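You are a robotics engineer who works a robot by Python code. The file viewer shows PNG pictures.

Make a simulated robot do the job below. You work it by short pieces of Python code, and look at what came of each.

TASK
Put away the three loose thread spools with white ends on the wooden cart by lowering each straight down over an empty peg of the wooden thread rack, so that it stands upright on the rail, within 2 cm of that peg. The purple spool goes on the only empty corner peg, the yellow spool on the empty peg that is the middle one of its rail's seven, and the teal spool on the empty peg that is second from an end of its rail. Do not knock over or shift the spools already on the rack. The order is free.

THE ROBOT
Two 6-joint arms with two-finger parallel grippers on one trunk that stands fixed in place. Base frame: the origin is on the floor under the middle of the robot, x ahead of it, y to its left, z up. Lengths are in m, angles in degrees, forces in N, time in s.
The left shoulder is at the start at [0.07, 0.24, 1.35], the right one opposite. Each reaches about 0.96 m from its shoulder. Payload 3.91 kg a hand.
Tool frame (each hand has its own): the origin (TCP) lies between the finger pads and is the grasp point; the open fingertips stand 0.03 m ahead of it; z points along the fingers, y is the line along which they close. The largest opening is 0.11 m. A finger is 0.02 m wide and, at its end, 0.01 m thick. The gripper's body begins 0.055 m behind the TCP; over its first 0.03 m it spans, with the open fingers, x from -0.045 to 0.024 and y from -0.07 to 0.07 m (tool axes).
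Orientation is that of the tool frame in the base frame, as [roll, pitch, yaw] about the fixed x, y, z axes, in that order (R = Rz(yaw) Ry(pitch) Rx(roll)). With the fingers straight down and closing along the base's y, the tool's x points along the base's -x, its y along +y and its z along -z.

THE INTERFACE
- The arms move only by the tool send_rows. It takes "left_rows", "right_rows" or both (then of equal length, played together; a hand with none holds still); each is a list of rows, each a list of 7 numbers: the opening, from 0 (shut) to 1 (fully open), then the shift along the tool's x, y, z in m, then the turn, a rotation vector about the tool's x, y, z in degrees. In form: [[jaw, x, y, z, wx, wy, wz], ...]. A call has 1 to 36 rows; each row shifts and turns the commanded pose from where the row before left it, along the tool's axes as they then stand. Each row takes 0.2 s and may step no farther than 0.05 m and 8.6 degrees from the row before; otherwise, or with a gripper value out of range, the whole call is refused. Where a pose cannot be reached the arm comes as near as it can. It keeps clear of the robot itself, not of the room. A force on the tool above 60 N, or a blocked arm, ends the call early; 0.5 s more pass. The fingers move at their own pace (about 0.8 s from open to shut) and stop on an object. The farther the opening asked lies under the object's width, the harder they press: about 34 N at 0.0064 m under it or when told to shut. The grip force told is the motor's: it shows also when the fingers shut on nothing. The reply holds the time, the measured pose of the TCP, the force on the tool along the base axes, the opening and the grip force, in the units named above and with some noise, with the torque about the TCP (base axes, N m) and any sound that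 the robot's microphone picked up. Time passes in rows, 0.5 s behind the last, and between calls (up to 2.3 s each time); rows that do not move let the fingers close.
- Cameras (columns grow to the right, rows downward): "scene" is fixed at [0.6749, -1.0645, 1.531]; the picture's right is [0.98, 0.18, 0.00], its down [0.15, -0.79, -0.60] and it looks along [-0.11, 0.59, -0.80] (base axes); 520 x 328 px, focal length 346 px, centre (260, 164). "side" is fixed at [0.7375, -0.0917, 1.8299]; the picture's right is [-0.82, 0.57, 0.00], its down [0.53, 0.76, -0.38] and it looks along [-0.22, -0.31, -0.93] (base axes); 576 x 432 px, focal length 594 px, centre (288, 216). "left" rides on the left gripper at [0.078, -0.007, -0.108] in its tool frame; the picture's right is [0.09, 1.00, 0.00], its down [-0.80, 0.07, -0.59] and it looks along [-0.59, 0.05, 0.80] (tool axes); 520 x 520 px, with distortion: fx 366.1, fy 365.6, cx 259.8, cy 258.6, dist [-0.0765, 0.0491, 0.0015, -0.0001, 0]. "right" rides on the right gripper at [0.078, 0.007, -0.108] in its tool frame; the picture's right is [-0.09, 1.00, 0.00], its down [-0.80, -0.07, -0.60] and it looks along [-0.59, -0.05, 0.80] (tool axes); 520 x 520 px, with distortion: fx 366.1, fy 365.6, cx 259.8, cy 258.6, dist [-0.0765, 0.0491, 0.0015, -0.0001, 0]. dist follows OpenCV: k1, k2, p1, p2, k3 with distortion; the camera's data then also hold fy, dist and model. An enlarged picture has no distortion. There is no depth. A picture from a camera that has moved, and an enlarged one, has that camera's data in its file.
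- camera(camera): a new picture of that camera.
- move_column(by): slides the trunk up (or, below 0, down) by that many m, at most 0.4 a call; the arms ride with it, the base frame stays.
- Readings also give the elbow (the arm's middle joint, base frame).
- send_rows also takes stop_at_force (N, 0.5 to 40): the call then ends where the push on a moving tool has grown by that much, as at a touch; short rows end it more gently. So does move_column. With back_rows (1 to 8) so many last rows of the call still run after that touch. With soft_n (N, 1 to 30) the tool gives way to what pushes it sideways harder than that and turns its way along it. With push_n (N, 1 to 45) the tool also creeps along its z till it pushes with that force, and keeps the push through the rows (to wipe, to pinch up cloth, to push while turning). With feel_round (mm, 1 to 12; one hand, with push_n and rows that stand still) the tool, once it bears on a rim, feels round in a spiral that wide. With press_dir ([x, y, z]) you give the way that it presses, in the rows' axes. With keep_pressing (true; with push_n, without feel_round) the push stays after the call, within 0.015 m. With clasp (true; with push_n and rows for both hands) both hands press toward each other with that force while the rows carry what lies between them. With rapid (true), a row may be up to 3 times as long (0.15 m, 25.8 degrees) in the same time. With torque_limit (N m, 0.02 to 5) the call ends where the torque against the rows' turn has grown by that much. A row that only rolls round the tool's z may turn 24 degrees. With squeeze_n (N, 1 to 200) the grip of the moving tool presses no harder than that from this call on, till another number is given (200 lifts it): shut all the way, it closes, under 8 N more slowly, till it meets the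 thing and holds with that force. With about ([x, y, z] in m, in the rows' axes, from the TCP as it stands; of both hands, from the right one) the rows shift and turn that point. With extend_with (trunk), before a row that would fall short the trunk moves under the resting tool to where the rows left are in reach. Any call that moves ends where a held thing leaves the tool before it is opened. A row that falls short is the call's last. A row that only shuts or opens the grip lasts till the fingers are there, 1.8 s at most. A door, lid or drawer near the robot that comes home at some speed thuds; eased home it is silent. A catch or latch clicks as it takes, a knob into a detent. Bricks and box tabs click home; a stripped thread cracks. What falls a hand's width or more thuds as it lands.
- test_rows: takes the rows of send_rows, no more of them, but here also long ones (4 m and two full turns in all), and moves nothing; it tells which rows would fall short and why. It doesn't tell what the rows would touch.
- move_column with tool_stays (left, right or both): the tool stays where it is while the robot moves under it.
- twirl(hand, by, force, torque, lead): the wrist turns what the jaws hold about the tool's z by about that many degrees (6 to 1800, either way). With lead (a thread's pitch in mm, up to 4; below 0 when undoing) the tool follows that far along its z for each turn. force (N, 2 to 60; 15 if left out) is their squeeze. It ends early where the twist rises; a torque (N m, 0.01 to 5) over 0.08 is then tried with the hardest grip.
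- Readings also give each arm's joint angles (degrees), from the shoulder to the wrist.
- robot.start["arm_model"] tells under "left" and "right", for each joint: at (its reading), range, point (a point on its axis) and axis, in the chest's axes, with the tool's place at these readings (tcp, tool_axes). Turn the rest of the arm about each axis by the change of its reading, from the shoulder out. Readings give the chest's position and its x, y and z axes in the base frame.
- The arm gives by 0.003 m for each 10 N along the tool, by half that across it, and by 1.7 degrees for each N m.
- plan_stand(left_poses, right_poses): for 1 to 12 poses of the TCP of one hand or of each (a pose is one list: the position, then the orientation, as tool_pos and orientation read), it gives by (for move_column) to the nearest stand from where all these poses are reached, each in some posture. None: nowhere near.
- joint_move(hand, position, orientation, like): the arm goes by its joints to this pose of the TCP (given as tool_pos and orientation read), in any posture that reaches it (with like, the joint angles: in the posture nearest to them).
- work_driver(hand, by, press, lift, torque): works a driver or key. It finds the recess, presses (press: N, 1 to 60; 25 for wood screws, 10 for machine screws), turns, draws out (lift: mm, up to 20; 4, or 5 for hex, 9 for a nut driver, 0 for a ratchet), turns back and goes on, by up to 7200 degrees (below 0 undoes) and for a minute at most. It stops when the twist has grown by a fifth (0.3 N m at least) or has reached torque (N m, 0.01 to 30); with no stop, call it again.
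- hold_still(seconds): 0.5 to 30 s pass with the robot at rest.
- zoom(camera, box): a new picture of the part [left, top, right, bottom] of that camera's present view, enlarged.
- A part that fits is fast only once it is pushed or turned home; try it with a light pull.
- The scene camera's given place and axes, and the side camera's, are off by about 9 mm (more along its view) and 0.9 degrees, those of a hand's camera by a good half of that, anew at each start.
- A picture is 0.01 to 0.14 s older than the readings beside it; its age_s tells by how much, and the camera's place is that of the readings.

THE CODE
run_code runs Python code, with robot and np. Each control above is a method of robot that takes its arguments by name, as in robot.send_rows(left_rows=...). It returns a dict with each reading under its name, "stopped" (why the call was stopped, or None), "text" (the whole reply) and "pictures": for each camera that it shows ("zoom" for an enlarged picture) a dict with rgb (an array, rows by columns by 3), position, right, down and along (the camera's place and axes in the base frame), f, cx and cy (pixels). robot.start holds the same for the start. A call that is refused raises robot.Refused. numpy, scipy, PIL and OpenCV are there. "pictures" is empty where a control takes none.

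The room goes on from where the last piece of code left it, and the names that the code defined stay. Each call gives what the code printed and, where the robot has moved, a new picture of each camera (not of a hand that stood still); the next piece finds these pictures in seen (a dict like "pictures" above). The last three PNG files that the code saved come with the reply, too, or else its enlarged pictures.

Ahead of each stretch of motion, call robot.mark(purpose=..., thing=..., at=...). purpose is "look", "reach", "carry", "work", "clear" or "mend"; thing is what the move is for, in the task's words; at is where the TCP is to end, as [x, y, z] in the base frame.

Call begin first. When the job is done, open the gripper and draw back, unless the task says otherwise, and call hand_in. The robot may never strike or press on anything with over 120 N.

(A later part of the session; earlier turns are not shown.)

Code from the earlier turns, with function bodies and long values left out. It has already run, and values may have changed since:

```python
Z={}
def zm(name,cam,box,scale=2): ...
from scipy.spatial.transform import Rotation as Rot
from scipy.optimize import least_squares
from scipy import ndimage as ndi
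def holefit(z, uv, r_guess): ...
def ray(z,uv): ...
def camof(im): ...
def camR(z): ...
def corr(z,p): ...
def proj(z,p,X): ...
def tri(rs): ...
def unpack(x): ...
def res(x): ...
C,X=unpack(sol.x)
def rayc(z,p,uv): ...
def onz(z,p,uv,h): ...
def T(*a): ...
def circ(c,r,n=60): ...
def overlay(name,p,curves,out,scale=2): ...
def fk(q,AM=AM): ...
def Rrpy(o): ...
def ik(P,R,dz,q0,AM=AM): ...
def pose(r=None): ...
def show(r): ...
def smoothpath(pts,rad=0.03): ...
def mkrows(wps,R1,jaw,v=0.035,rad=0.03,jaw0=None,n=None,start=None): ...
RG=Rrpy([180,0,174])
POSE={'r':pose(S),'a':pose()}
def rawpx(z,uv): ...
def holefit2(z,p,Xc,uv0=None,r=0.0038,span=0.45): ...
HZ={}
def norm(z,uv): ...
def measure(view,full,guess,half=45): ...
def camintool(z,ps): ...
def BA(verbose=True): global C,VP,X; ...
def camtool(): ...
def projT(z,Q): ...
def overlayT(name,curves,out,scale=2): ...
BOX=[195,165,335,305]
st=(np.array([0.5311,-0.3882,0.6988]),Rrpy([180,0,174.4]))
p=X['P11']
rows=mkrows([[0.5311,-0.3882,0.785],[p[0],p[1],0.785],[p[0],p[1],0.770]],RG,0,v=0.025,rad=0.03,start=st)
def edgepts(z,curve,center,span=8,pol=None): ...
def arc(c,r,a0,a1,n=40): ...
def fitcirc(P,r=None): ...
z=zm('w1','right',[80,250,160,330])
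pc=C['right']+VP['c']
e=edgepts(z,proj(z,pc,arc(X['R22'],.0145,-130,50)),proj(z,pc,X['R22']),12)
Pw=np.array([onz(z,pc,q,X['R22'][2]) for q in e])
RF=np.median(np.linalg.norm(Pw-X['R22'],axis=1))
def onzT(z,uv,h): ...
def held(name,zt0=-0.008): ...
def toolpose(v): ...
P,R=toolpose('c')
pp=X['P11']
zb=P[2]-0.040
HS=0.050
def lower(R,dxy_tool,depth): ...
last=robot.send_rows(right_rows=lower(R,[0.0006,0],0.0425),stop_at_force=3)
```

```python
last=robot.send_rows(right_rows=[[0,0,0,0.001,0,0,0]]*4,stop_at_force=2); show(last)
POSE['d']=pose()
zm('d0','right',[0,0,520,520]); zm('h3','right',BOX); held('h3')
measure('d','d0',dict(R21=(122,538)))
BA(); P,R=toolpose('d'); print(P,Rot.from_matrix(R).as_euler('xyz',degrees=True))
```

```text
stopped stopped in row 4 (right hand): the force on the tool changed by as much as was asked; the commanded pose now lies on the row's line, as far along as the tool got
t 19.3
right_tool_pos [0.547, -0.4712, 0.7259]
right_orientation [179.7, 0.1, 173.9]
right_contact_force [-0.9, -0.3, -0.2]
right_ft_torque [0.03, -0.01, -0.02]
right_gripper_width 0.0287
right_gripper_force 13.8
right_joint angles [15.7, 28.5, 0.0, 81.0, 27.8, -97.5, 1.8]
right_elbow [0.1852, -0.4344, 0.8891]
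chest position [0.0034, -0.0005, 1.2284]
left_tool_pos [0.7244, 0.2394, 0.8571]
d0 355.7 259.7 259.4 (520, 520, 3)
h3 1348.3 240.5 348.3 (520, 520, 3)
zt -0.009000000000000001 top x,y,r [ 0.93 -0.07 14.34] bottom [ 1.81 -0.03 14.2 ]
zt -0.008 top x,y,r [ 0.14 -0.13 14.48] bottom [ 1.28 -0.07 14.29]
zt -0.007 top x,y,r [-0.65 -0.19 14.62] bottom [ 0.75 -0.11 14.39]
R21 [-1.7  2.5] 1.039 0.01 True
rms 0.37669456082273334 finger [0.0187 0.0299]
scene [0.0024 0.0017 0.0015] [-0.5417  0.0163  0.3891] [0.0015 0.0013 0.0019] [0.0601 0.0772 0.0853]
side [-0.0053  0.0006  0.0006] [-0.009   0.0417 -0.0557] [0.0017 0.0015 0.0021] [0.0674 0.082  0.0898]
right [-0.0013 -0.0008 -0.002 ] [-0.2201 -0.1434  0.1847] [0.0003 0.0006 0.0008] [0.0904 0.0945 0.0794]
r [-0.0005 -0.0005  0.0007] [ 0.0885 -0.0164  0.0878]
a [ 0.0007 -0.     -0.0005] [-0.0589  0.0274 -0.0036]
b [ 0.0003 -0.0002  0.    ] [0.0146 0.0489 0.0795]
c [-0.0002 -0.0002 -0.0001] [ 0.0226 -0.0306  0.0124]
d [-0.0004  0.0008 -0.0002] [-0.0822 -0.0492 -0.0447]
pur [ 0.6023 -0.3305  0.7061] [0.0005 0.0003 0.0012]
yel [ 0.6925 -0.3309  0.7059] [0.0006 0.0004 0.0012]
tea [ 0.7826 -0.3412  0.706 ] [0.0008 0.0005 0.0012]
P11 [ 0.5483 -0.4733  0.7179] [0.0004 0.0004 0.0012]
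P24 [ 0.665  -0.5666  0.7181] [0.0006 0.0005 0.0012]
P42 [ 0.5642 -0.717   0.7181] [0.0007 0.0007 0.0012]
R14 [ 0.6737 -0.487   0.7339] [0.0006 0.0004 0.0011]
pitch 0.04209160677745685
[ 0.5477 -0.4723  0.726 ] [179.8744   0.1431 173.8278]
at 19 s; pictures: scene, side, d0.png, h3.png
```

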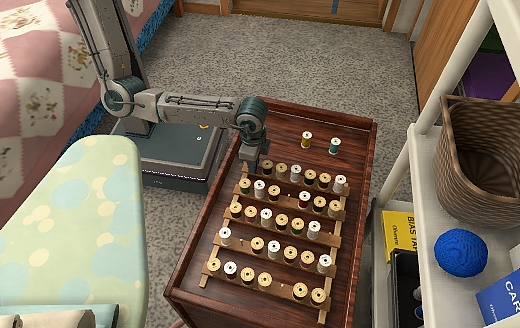

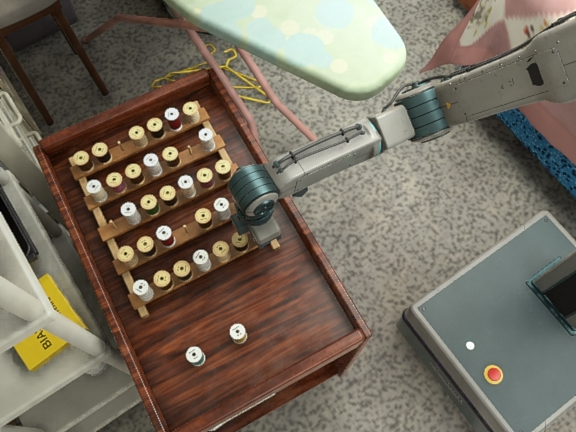

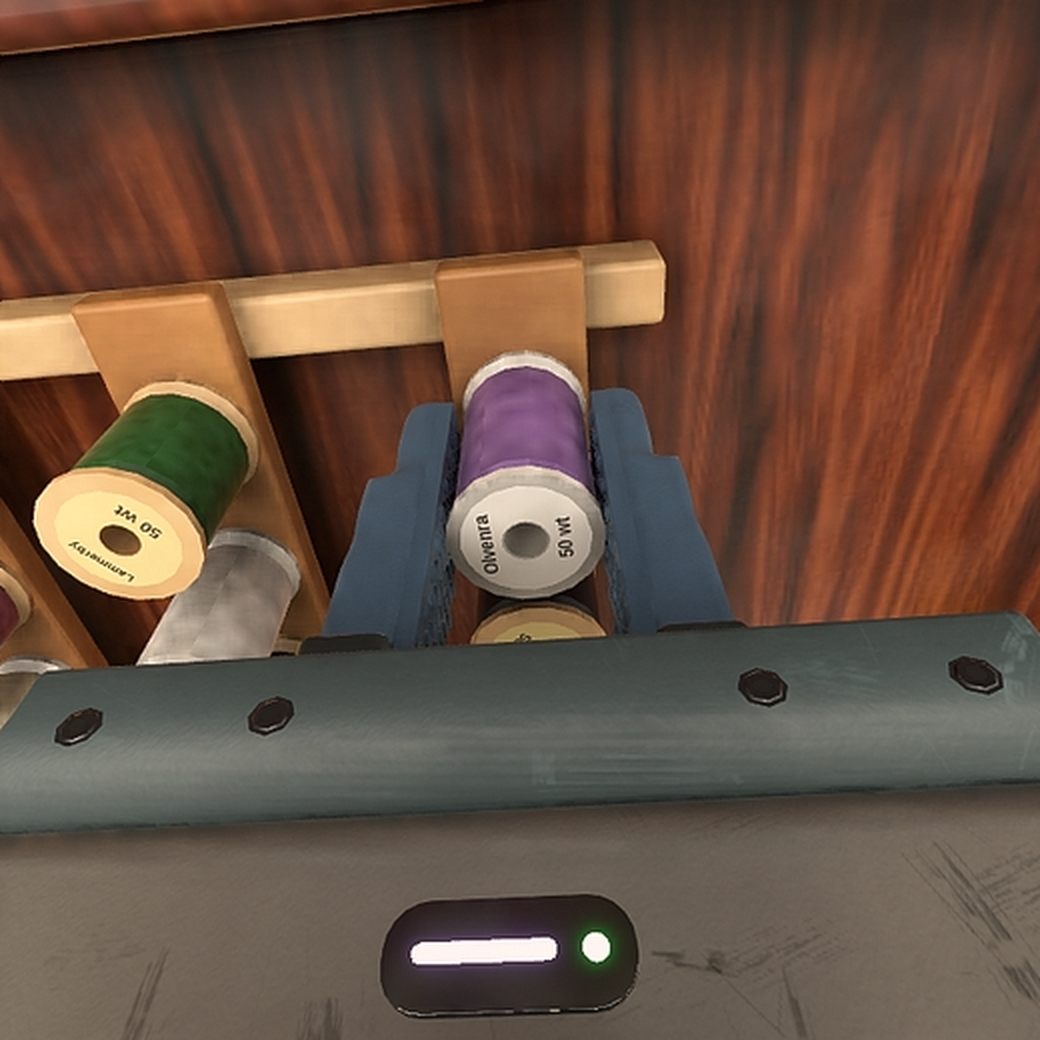

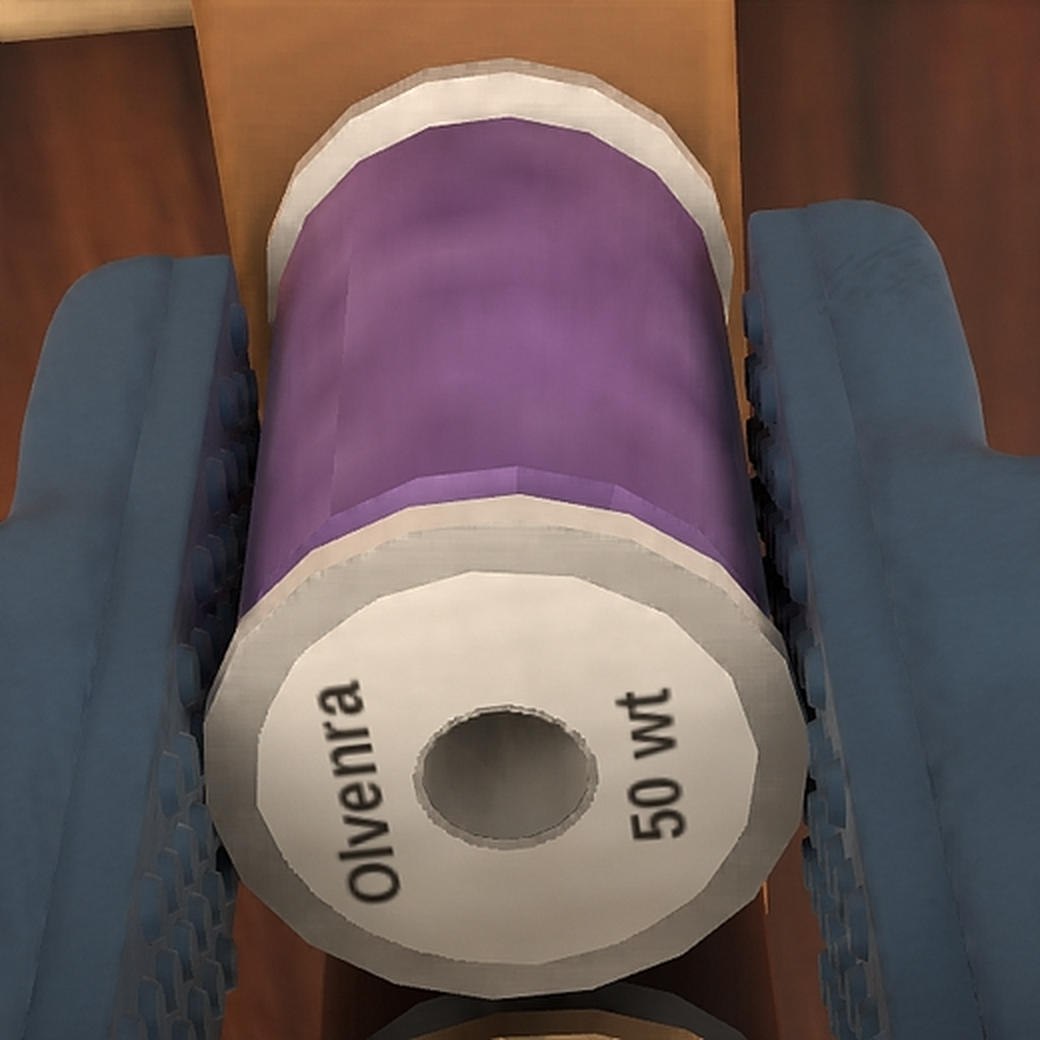

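```python
y=X['yel']
rows=mkrows([[P[0],P[1],0.795],[y[0],y[1],0.795],[y[0],y[1],0.755]],RG,0.46,v=0.032,rad=0.028,start=(P,R))
print(robot.test_rows(right_rows=rows)['text'])
robot.mark(purpose='clear',thing='purple spool',at=[float(P[0]),float(P[1]),float(P[2])])
last=robot.send_rows(right_rows=[[0.46,0,0,0,0,0,0]]); print(last['right_gripper_width'],last['stopped'])
assert last['right_gripper_width']>0.045
robot.mark(purpose='reach',thing='yellow spool',at=[float(y[0]),float(y[1]),0.699])
last=robot.send_rows(right_rows=rows); show(last)
POSE['e']=pose()
zm('e0','right',[0,0,520,520]); zm('sc8','scene',[228,120,358,202])
```

```text
every row is in reach
0.0505 None
stopped None
t 23.0
right_tool_pos [0.6928, -0.3293, 0.7562]
right_orientation [179.7, 0.0, 173.9]
right_contact_force [0.4, 0.2, -0.5]
right_ft_torque [-0.05, 0.01, 0.02]
right_gripper_width 0.0505
right_gripper_force 0.0
right_joint angles [37.1, 8.5, 0.0, 60.6, 7.0, -97.8, 1.9]
right_elbow [0.3321, -0.2999, 0.9177]
chest position [0.0041, -0.0005, 1.2284]
left_tool_pos [0.7242, 0.2401, 0.857]
e0 355.7 259.7 259.4 (520, 520, 3)
sc8 1385.2 128.0 176.0 (328, 520, 3)
at 23 s; pictures: scene, right, side, e0.png, sc8.png
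```

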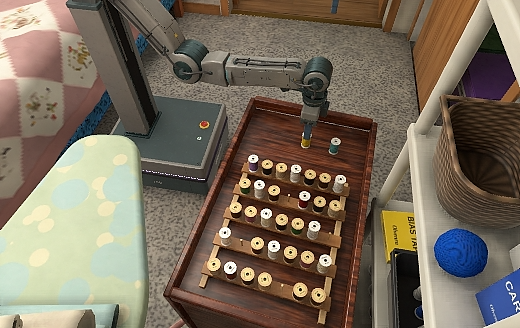

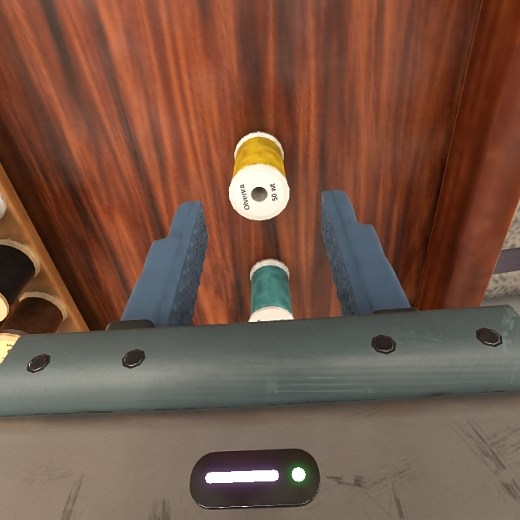

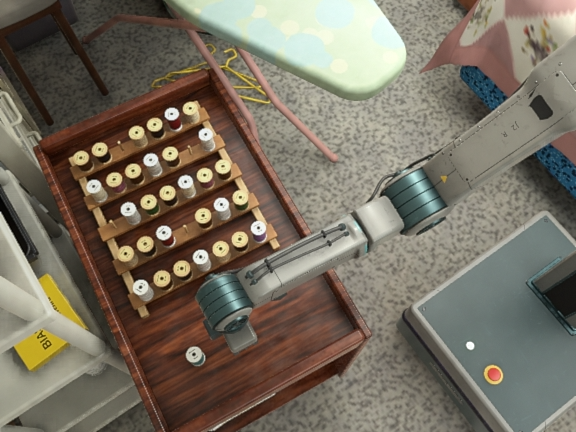

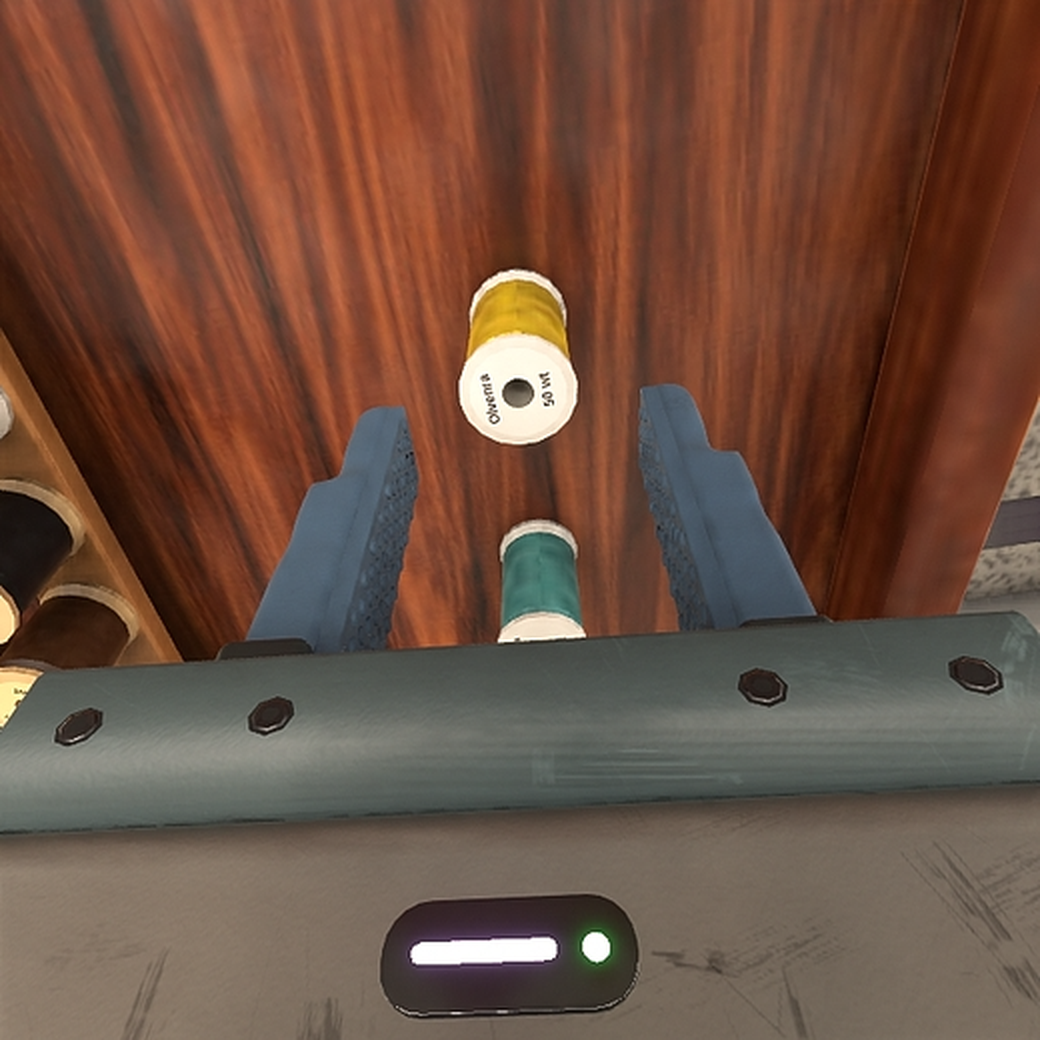

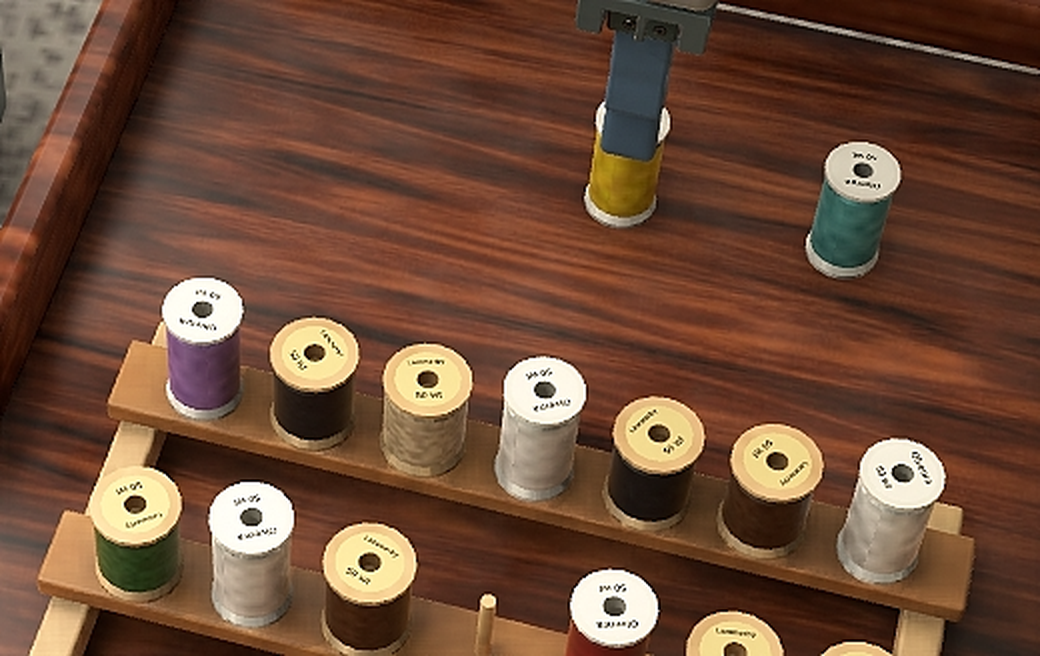

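```python
measure('e','e0',dict(yel=(518,392)))
BA(); P,R=toolpose('e'); print(P,Rot.from_matrix(R).as_euler('xyz',degrees=True))
y=X['yel']; g=np.array([y[0],y[1],y[2]-0.008])
rows=mkrows([g],RG,0.46,v=0.02,start=(P,R))
p=X['P24']
chk=rows+mkrows([[g[0],g[1],0.805],[p[0],p[1],0.805],[p[0],p[1],0.724]],RG,0.46,v=0.04,rad=0.025,start=(g,RG))
t=robot.test_rows(right_rows=chk)['text']; print(t)
assert 'every row' in t
last=robot.send_rows(right_rows=rows); show(last)
zm('h0','right',BOX)
def held2(name,zt=-0.008):
    z=Z[name]; o=[]
    for a0,a1,hh in ((95,265,zt),(-80,80,zt+HS)):
        ee=edgepts(z,projT(z,arc([0,0,hh],.0145,a0,a1)),projT(z,[0,0,hh]),16)
        Pp=np.array([onzT(z,q,hh) for q in ee])
        o.append(least_squares(lambda x:np.linalg.norm(Pp[:,:2]-x[:2],axis=1)-x[2],[0,0,.0145],loss='soft_l1',f_scale=0.0002).x*1000)
    print('top',o[0].round(2),'bottom',o[1].round(2)); return o
o=held2('h0')
if np.abs(o[0][:2]).max()<2 and abs(o[0][2]-14.4)<0.5:
    last=robot.send_rows(right_rows=[[0,0,0,0,0,0,0]],squeeze_n=15); show(last)
    zm('h1','right',BOX); held2('h1')
```

```text
yel [0.1 1.3] 1.047 0.008 True
rms 0.4055923677776931 finger [0.0187 0.0299]
scene [0.0022 0.0014 0.0034] [-0.5386 -0.0003  0.3712] [0.0014 0.0013 0.0018] [0.0601 0.0751 0.0798]
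side [-0.0047  0.0005  0.0028] [ 0.0018  0.0311 -0.0789] [0.0016 0.0015 0.002 ] [0.0672 0.0814 0.0833]
right [-0.0013 -0.0008 -0.002 ] [-0.2091 -0.1391  0.176 ] [0.0003 0.0006 0.0008] [0.0904 0.0927 0.0767]
r [-0.0005 -0.0005  0.001 ] [ 0.1023 -0.0024  0.0795]
a [ 0.0006 -0.0004 -0.0006] [-0.0271  0.0143 -0.0183]
b [ 0.0002 -0.0005 -0.0002] [0.0527 0.0168 0.0724]
c [-0.0002 -0.0004 -0.0002] [ 0.0449 -0.0365  0.0184]
d [-0.0005  0.0007 -0.0003] [-0.0675 -0.0608 -0.0361]
e [0.0004 0.001  0.0002] [-0.1215  0.0483  0.0081]
pur [ 0.6016 -0.3307  0.7065] [0.0004 0.0003 0.0012]
yel [ 0.6916 -0.331   0.7062] [0.0005 0.0003 0.0012]
tea [ 0.7815 -0.3412  0.7063] [0.0007 0.0004 0.0012]
P11 [ 0.5478 -0.4732  0.7183] [0.0004 0.0004 0.0011]
P24 [ 0.6642 -0.5662  0.7185] [0.0006 0.0005 0.0012]
P42 [ 0.5637 -0.7164  0.7185] [0.0006 0.0007 0.0012]
R14 [ 0.6729 -0.4868  0.7343] [0.0005 0.0004 0.0011]
pitch 0.042005882652051095
[ 0.6928 -0.3298  0.7546] [179.8199   0.0968 173.9225]
every row is in reach
stopped None
t 24.4
right_tool_pos [0.6909, -0.3315, 0.6993]
right_orientation [179.7, 0.0, 173.9]
right_contact_force [-0.1, 0.9, 0.2]
right_ft_torque [0.0, 0.01, 0.0]
right_gripper_width 0.0505
right_gripper_force 0.1
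right_joint angles [36.8, 8.2, 0.0, 52.4, 6.8, -89.2, 1.1]
right_elbow [0.3299, -0.2973, 0.9134]
chest position [0.0042, -0.0006, 1.2284]
left_tool_pos [0.7244, 0.2399, 0.8571]
h0 1348.3 240.5 348.3 (520, 520, 3)
top [ 2.84  0.4  16.49] bottom [ 0.37  1.47 14.25]
at 24 s; pictures: scene, right, side, h0.png
```

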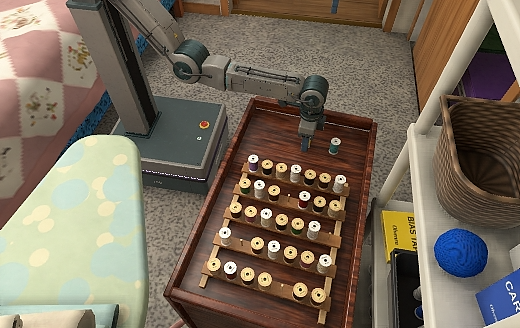

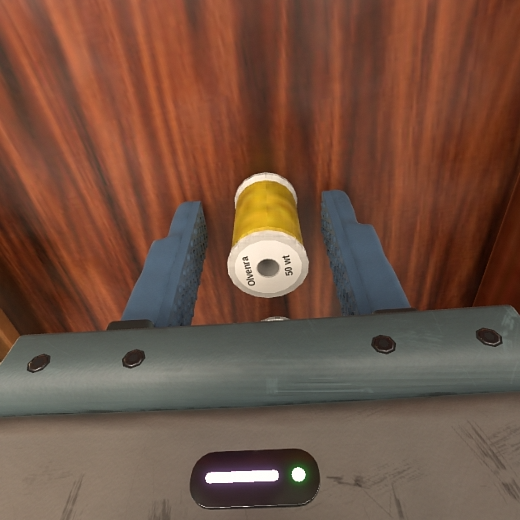

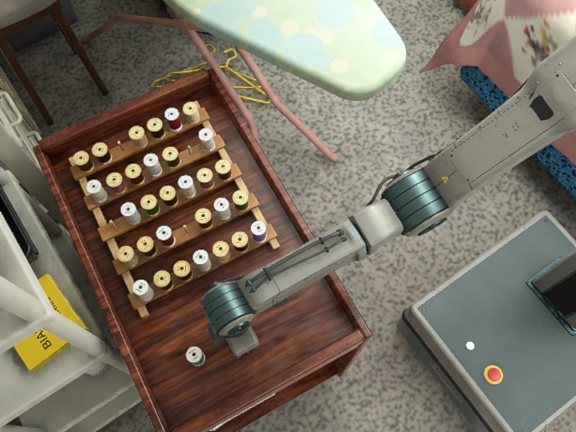

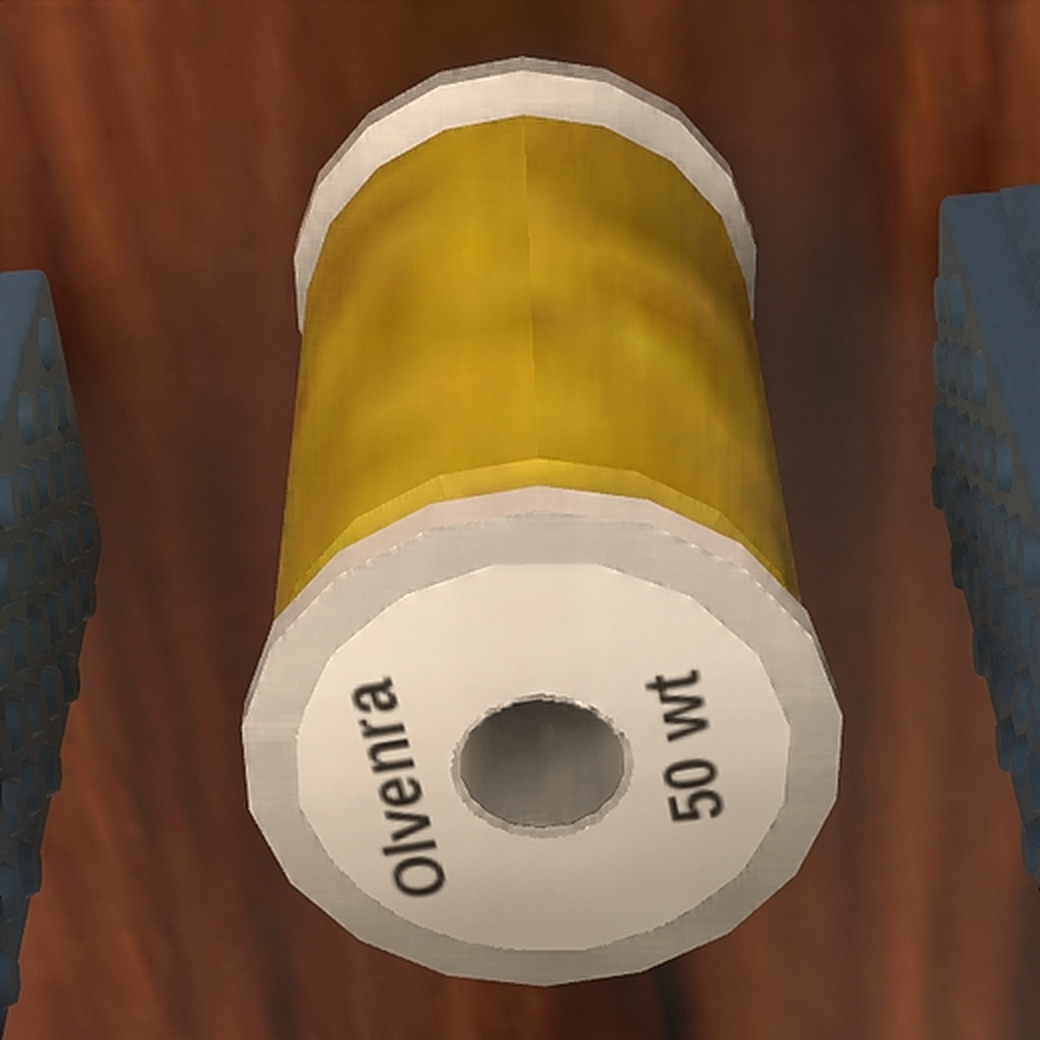

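```python
last=robot.send_rows(right_rows=[[0,0,0.0012,0,0,0,0]]+[[0]*7]*3,squeeze_n=15); show(last)
zm('h1','right',BOX); o=held2('h1')
assert 0.026<last['right_gripper_width']<0.031 and last['right_gripper_force']>8
p=X['P24']
rows=mkrows([[g[0],g[1],0.805],[p[0],p[1],0.805],[p[0],p[1],0.770]],RG,0,v=0.03,rad=0.025,start=(g,Rrpy([179.8,0.05,173.9])))
robot.mark(purpose='carry',thing='yellow spool',at=[float(p[0]),float(p[1]),0.726])
last=robot.send_rows(right_rows=rows+[[0]*7]); show(last)
POSE['f']=pose()
zm('f1','right',[0,0,520,520]); zm('h2','right',BOX); held2('h2'); zm('sc9','scene',[262,172,322,210])
```

```text
stopped None
t 26.2
right_tool_pos [0.6907, -0.3319, 0.6995]
right_orientation [-179.7, -0.3, 173.9]
right_contact_force [0.4, 0.2, 0.5]
right_ft_torque [0.01, -0.01, 0.0]
right_gripper_width 0.0285
right_gripper_force 13.8
right_joint angles [37.0, 8.0, 0.0, 52.1, 6.2, -89.3, 1.2]
right_elbow [0.3293, -0.2955, 0.9174]
chest position [0.0042, -0.0006, 1.2284]
left_tool_pos [0.7244, 0.24, 0.8571]
left_mean force [0.02, 0.31, -0.19]
right_mean force [0.05, -0.11, -0.06]
h1 1348.3 240.5 348.3 (520, 520, 3)
top [ 0.7  -0.12 14.28] bottom [ 0.55  0.01 14.32]
stopped None
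t 30.1
right_tool_pos [0.6651, -0.5672, 0.772]
right_orientation [-179.5, -0.2, 174.4]
right_contact_force [-0.5, 0.3, -0.5]
right_ft_torque [-0.02, 0.05, -0.01]
right_gripper_width 0.0285
right_gripper_force 13.3
right_joint angles [41.8, 28.8, 0.0, 45.9, 20.6, -91.3, -14.0]
right_elbow [0.3265, -0.4394, 0.9742]
chest position [0.0051, -0.0013, 1.2285]
left_tool_pos [0.7244, 0.2394, 0.8572]
f1 355.7 259.7 259.4 (520, 520, 3)
h2 1348.3 240.5 348.3 (520, 520, 3)
top [-0.08  0.26 14.16] bottom [ 0.26  0.09 14.55]
sc9 2989.0 -16.2 -69.1 (328, 520, 3)
at 30 s; pictures: scene, right, side, f1.png, h2.png, sc9.png
```

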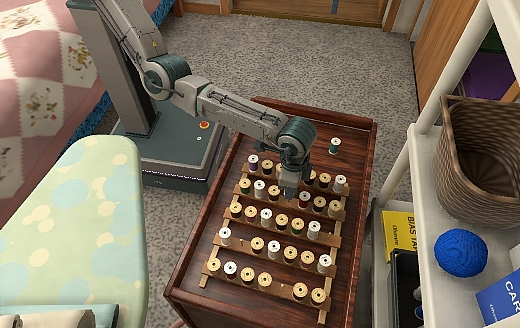

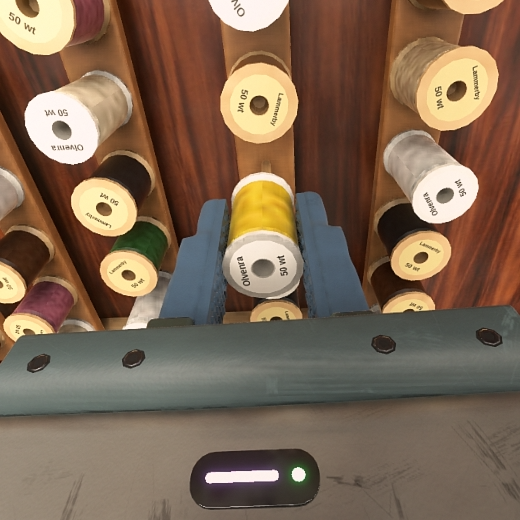

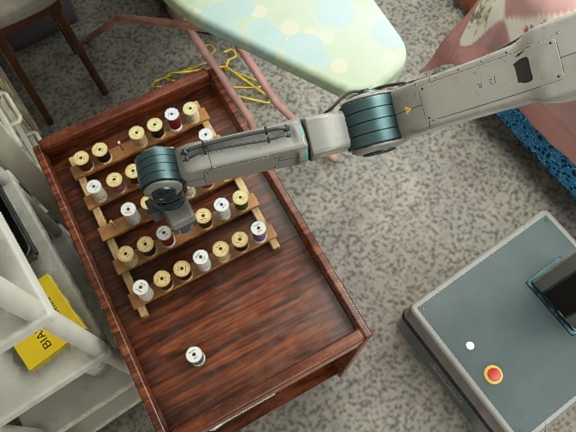

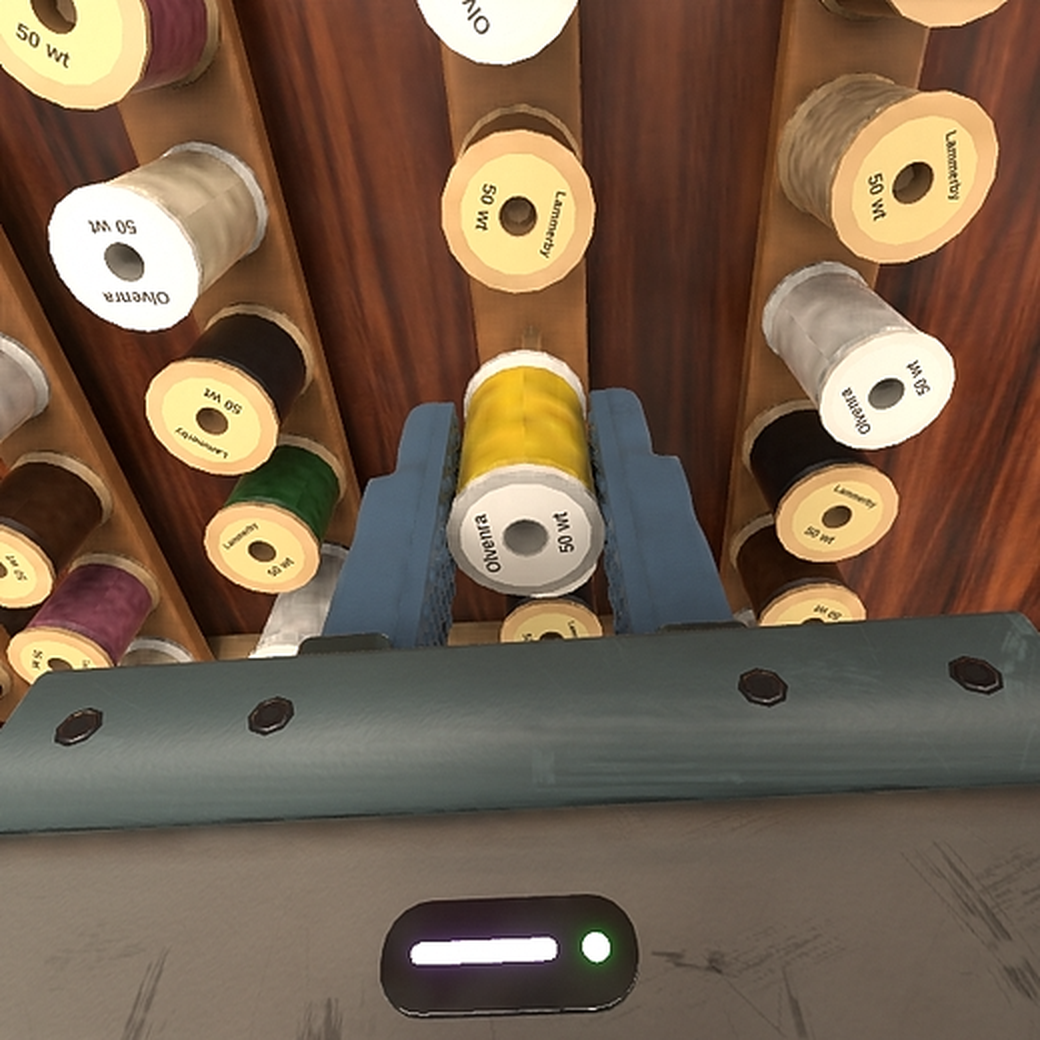

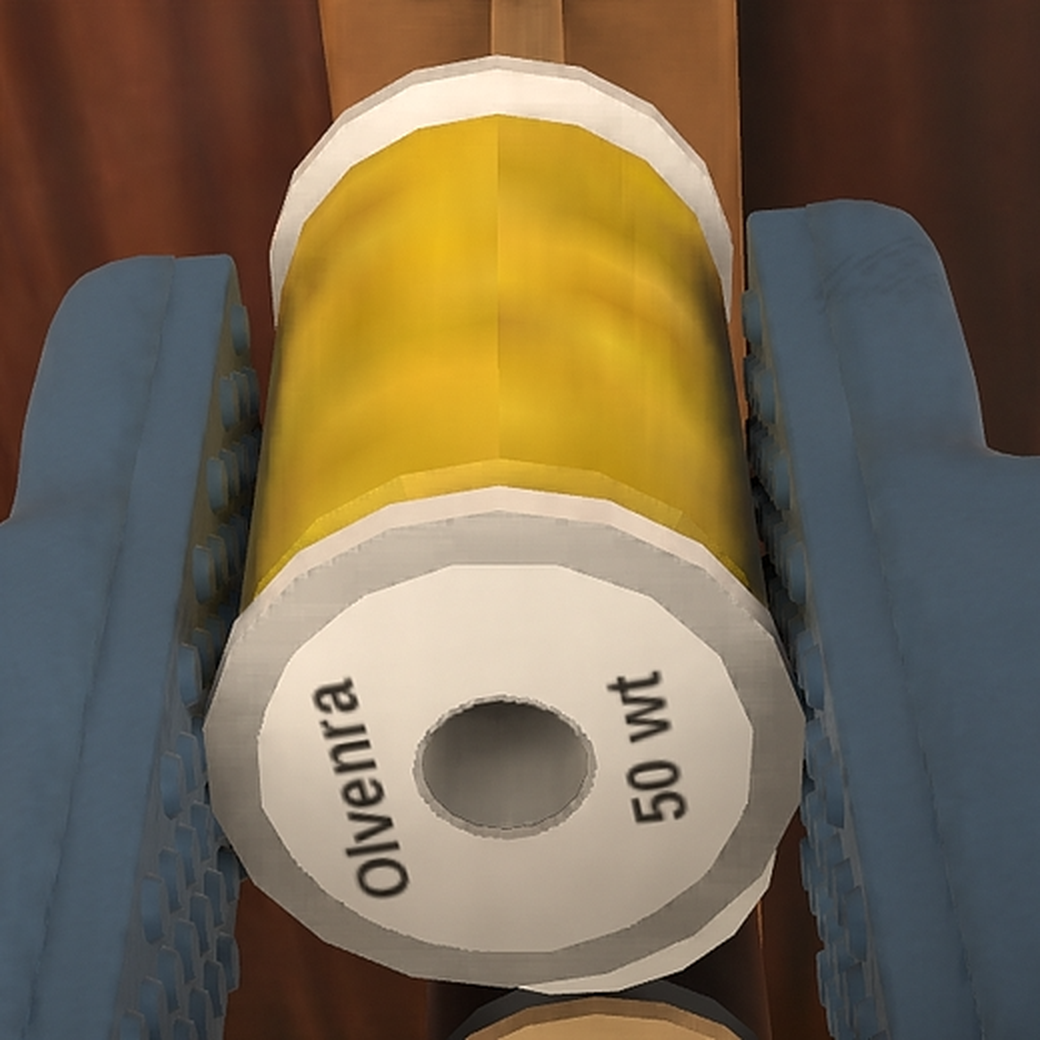

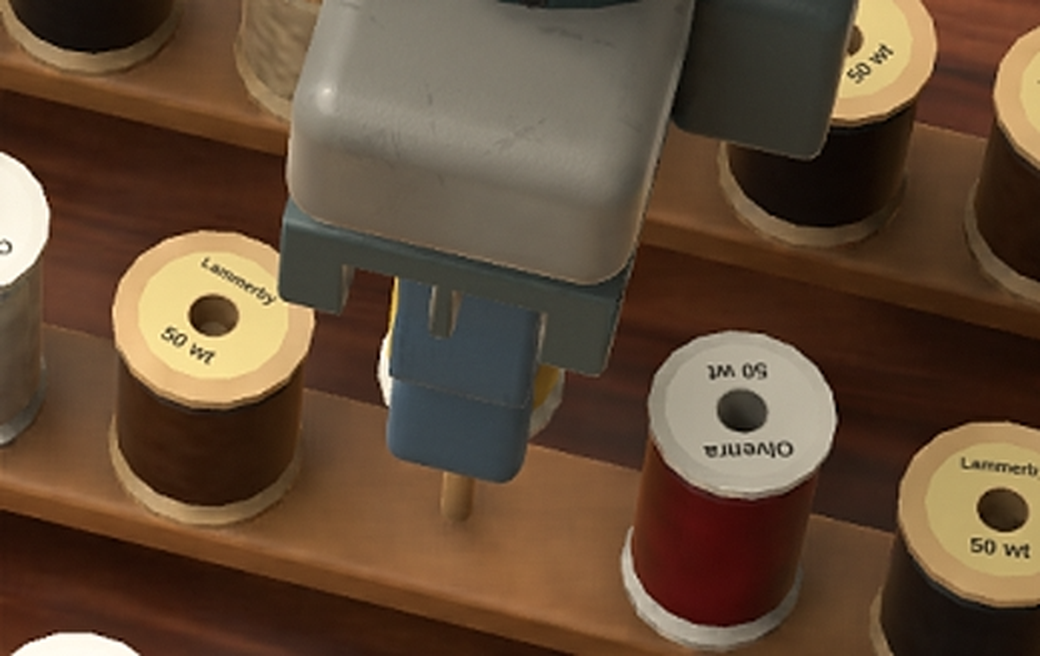

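```python
measure('f','f1',dict(R23=(518,215),R13=(912,182),R14=(885,394),R15=(836,516),R33=(124,262),R34=(211,421),R35=(263,550)))
BA(); P,R=toolpose('f'); print('tcp',P,Rot.from_matrix(R).as_euler('xyz',degrees=True),'peg tip in tool mm',R.T@(X['P24']-P)*1000)
sb=P+R@np.array([0.0005,0,0.0423]); print('spool bottom',sb,'offset tool',R.T@np.r_[(X['P24']-sb)[:2],0]*1000)
overlay('sc9',C['scene'],[circ(sb,RF),circ([*X['P24'][:2],0.6843],.0025)],'sc9.png')
```

```text
R23 [0.  1.5] 1.046 0.007 True
R13 [0.8 1. ] 1.045 0.006 True
R14 [ 1.3 -0.2] 1.04 0.007 True
R15 [0.7 0.8] 1.04 0.007 True
R33 [0.8 0.4] 1.044 0.006 True
R34 [1.2 0.1] 1.043 0.006 True
R35 [-0.9  1.4] 1.039 0.008 True
rms 0.4019034696520796 finger [0.0187 0.0299]
scene [0.0018 0.0013 0.0037] [-0.5363  0.0105  0.3987] [0.0013 0.0012 0.0015] [0.0582 0.0706 0.0724]
side [-0.0047  0.0003  0.0031] [-0.006   0.0403 -0.0518] [0.0016 0.0014 0.0017] [0.0652 0.0775 0.0751]
right [-0.0012 -0.0009 -0.002 ] [-0.2389 -0.158   0.1988] [0.0003 0.0006 0.0008] [0.0774 0.0779 0.0702]
r [-0.0004 -0.0006  0.0009] [0.125  0.0056 0.0789]
a [ 0.0005 -0.0004 -0.0006] [-0.0089  0.0107 -0.0164]
b [ 0.0002 -0.0005 -0.0002] [0.0583 0.0113 0.0682]
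c [-0.0002 -0.0004 -0.0002] [ 0.052  -0.0389  0.0187]
d [-0.0005  0.0006 -0.0003] [-0.0646 -0.0647 -0.0343]
e [0.0003 0.0009 0.0002] [-0.1171  0.0385  0.0064]
f [0.0001 0.0002 0.0002] [-0.0653  0.0129  0.0217]
pur [ 0.6015 -0.3307  0.7066] [0.0004 0.0003 0.0011]
yel [ 0.6915 -0.3311  0.7064] [0.0005 0.0003 0.0011]
tea [ 0.7814 -0.3414  0.7065] [0.0006 0.0004 0.0011]
P11 [ 0.5476 -0.4731  0.7184] [0.0003 0.0003 0.0011]
P24 [ 0.664  -0.5662  0.7186] [0.0004 0.0004 0.0011]
P42 [ 0.5634 -0.7163  0.7186] [0.0005 0.0005 0.0011]
R14 [ 0.6727 -0.4868  0.7344] [0.0004 0.0003 0.0011]
pitch 0.04199090949564002
tcp [ 0.6642 -0.5678  0.7714] [-179.5171   -0.2213  174.3467] peg tip in tool mm [ 0.1915  2.0341 52.7277]
spool bottom [ 0.6635 -0.5681  0.7291] offset tool [-0.2682  1.946  -0.0174]
at 30 s; pictures: sc9.png
```

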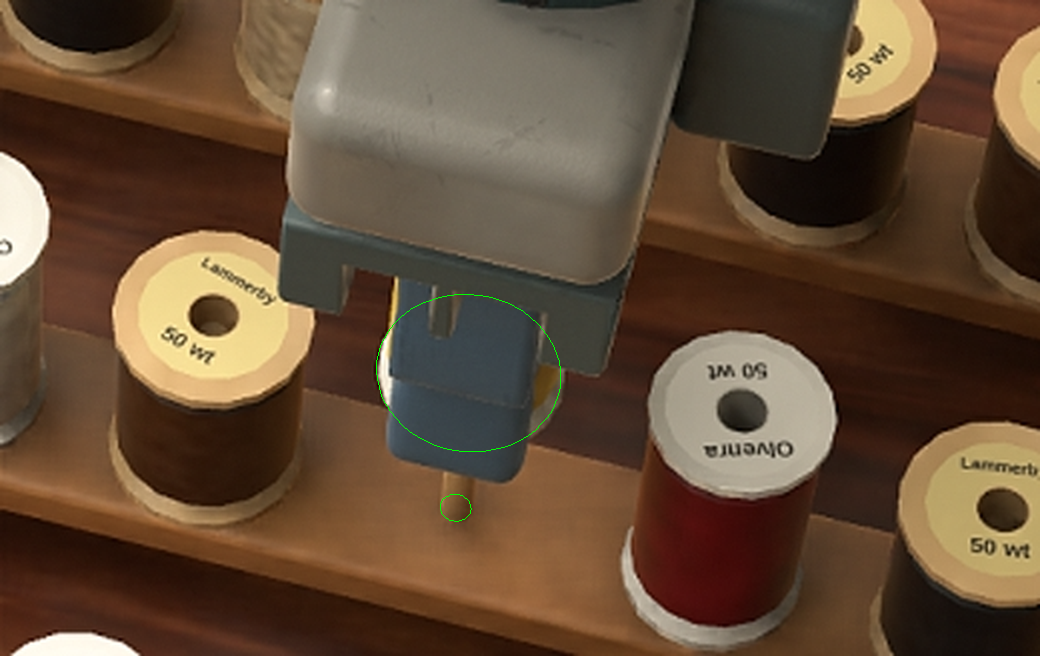

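```python
def pnp(keys,half=45):
    ob=[]; z0=robot.zoom(camera='right',box=[0,0,520,520])['pictures']['zoom']; dp=np.zeros(6)
    zs={}
    for k in keys:
        u,v=rawpx(z0,proj(z0,C['right'],X[k]))
        u=int(np.clip(u,half,520-half)); v=int(np.clip(v,half,520-half))
        zs[k]=robot.zoom(camera='right',box=[u-half,v-half,u+half,v+half])['pictures']['zoom']
    for it in range(2):
        ob=[]
        for k,z in zs.items():
            c,sc,rms=holefit2(z,C['right']+dp,X[k],span=0.7 if it==0 else 0.4)
            if rms<0.04: ob.append((k,norm(z,c)))
        def f(x):
            c,R=corr(z0,C['right']+x); r=[]
            for k,n in ob:
                q=(X[k]-c)@R; r+=list((q[:2]/q[2]-n)/0.0004)
            return np.r_[r,x[:3]/0.0008,x[3:]/np.radians(.15)]
        s=least_squares(f,dp,x_scale=.001); dp=s.x
    c,R=corr(z0,C['right']+dp); ct,Rt=camtool(); Rw=R@Rt.T
    print('pnp n',len(ob),'rms',np.sqrt(np.mean(s.fun**2)).round(2),c-Rw@ct,Rot.from_matrix(Rw).as_euler('xyz',degrees=True))
    return c-Rw@ct,Rw,len(ob)
SB=np.array([0.0003,0,0.0423])
def offs(P,R,peg):
    sb=P+R@SB; o=R.T@np.r_[(X[peg]-sb)[:2],0]; print('bottom z',sb[2].round(4),'offset mm',o*1000); return o,sb[2]
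def downrows(R,o,steps):
    dn=R.T@np.array([0,0,-1.]); return [[0,*map(float,dn*s+(o if i==0 else 0)),0,0,0] for i,s in enumerate(steps)]
def seat(R,o,zb):
    rem=zb-0.6844-0.001-0.003-0.004; n=int(np.ceil(rem/0.0048))
    return robot.send_rows(right_rows=downrows(R,o,[0.001,0.003]+[rem/n]*n+[0.002,0.0015]+[0.001]*5),stop_at_force=2.5)
o,zb=offs(P,R,'P24')
last=robot.send_rows(right_rows=downrows(R,o,[0.003,0.003,0.0015]),stop_at_force=3); print(last['stopped'])
KY=['R23','R13','R14','R15','R33','R34','R35']
P,R,n=pnp(KY); o,zb=offs(P,R,'P24')
if n>=4 and np.linalg.norm(o)<0.0007:
    last=seat(R,o*0,zb); show(last)
zm('f2','right',[0,0,520,520]); zm('h3','right',BOX); zm('sc9','scene',[262,172,322,210])
```

```text
bottom z 0.7291 offset mm [-0.0682  1.9461 -0.0167]
None
pnp n 7 rms 0.4 [ 0.6649 -0.565   0.7643] [-179.5291   -0.2726  174.3346]
bottom z 0.722 offset mm [ 0.2385 -0.9714  0.0091]
f2 355.7 259.7 259.4 (520, 520, 3)
h3 1348.3 240.5 348.3 (520, 520, 3)
sc9 2989.0 -16.2 -69.1 (328, 520, 3)
at 31 s; pictures: scene, right, side, f2.png, h3.png, sc9.png
```

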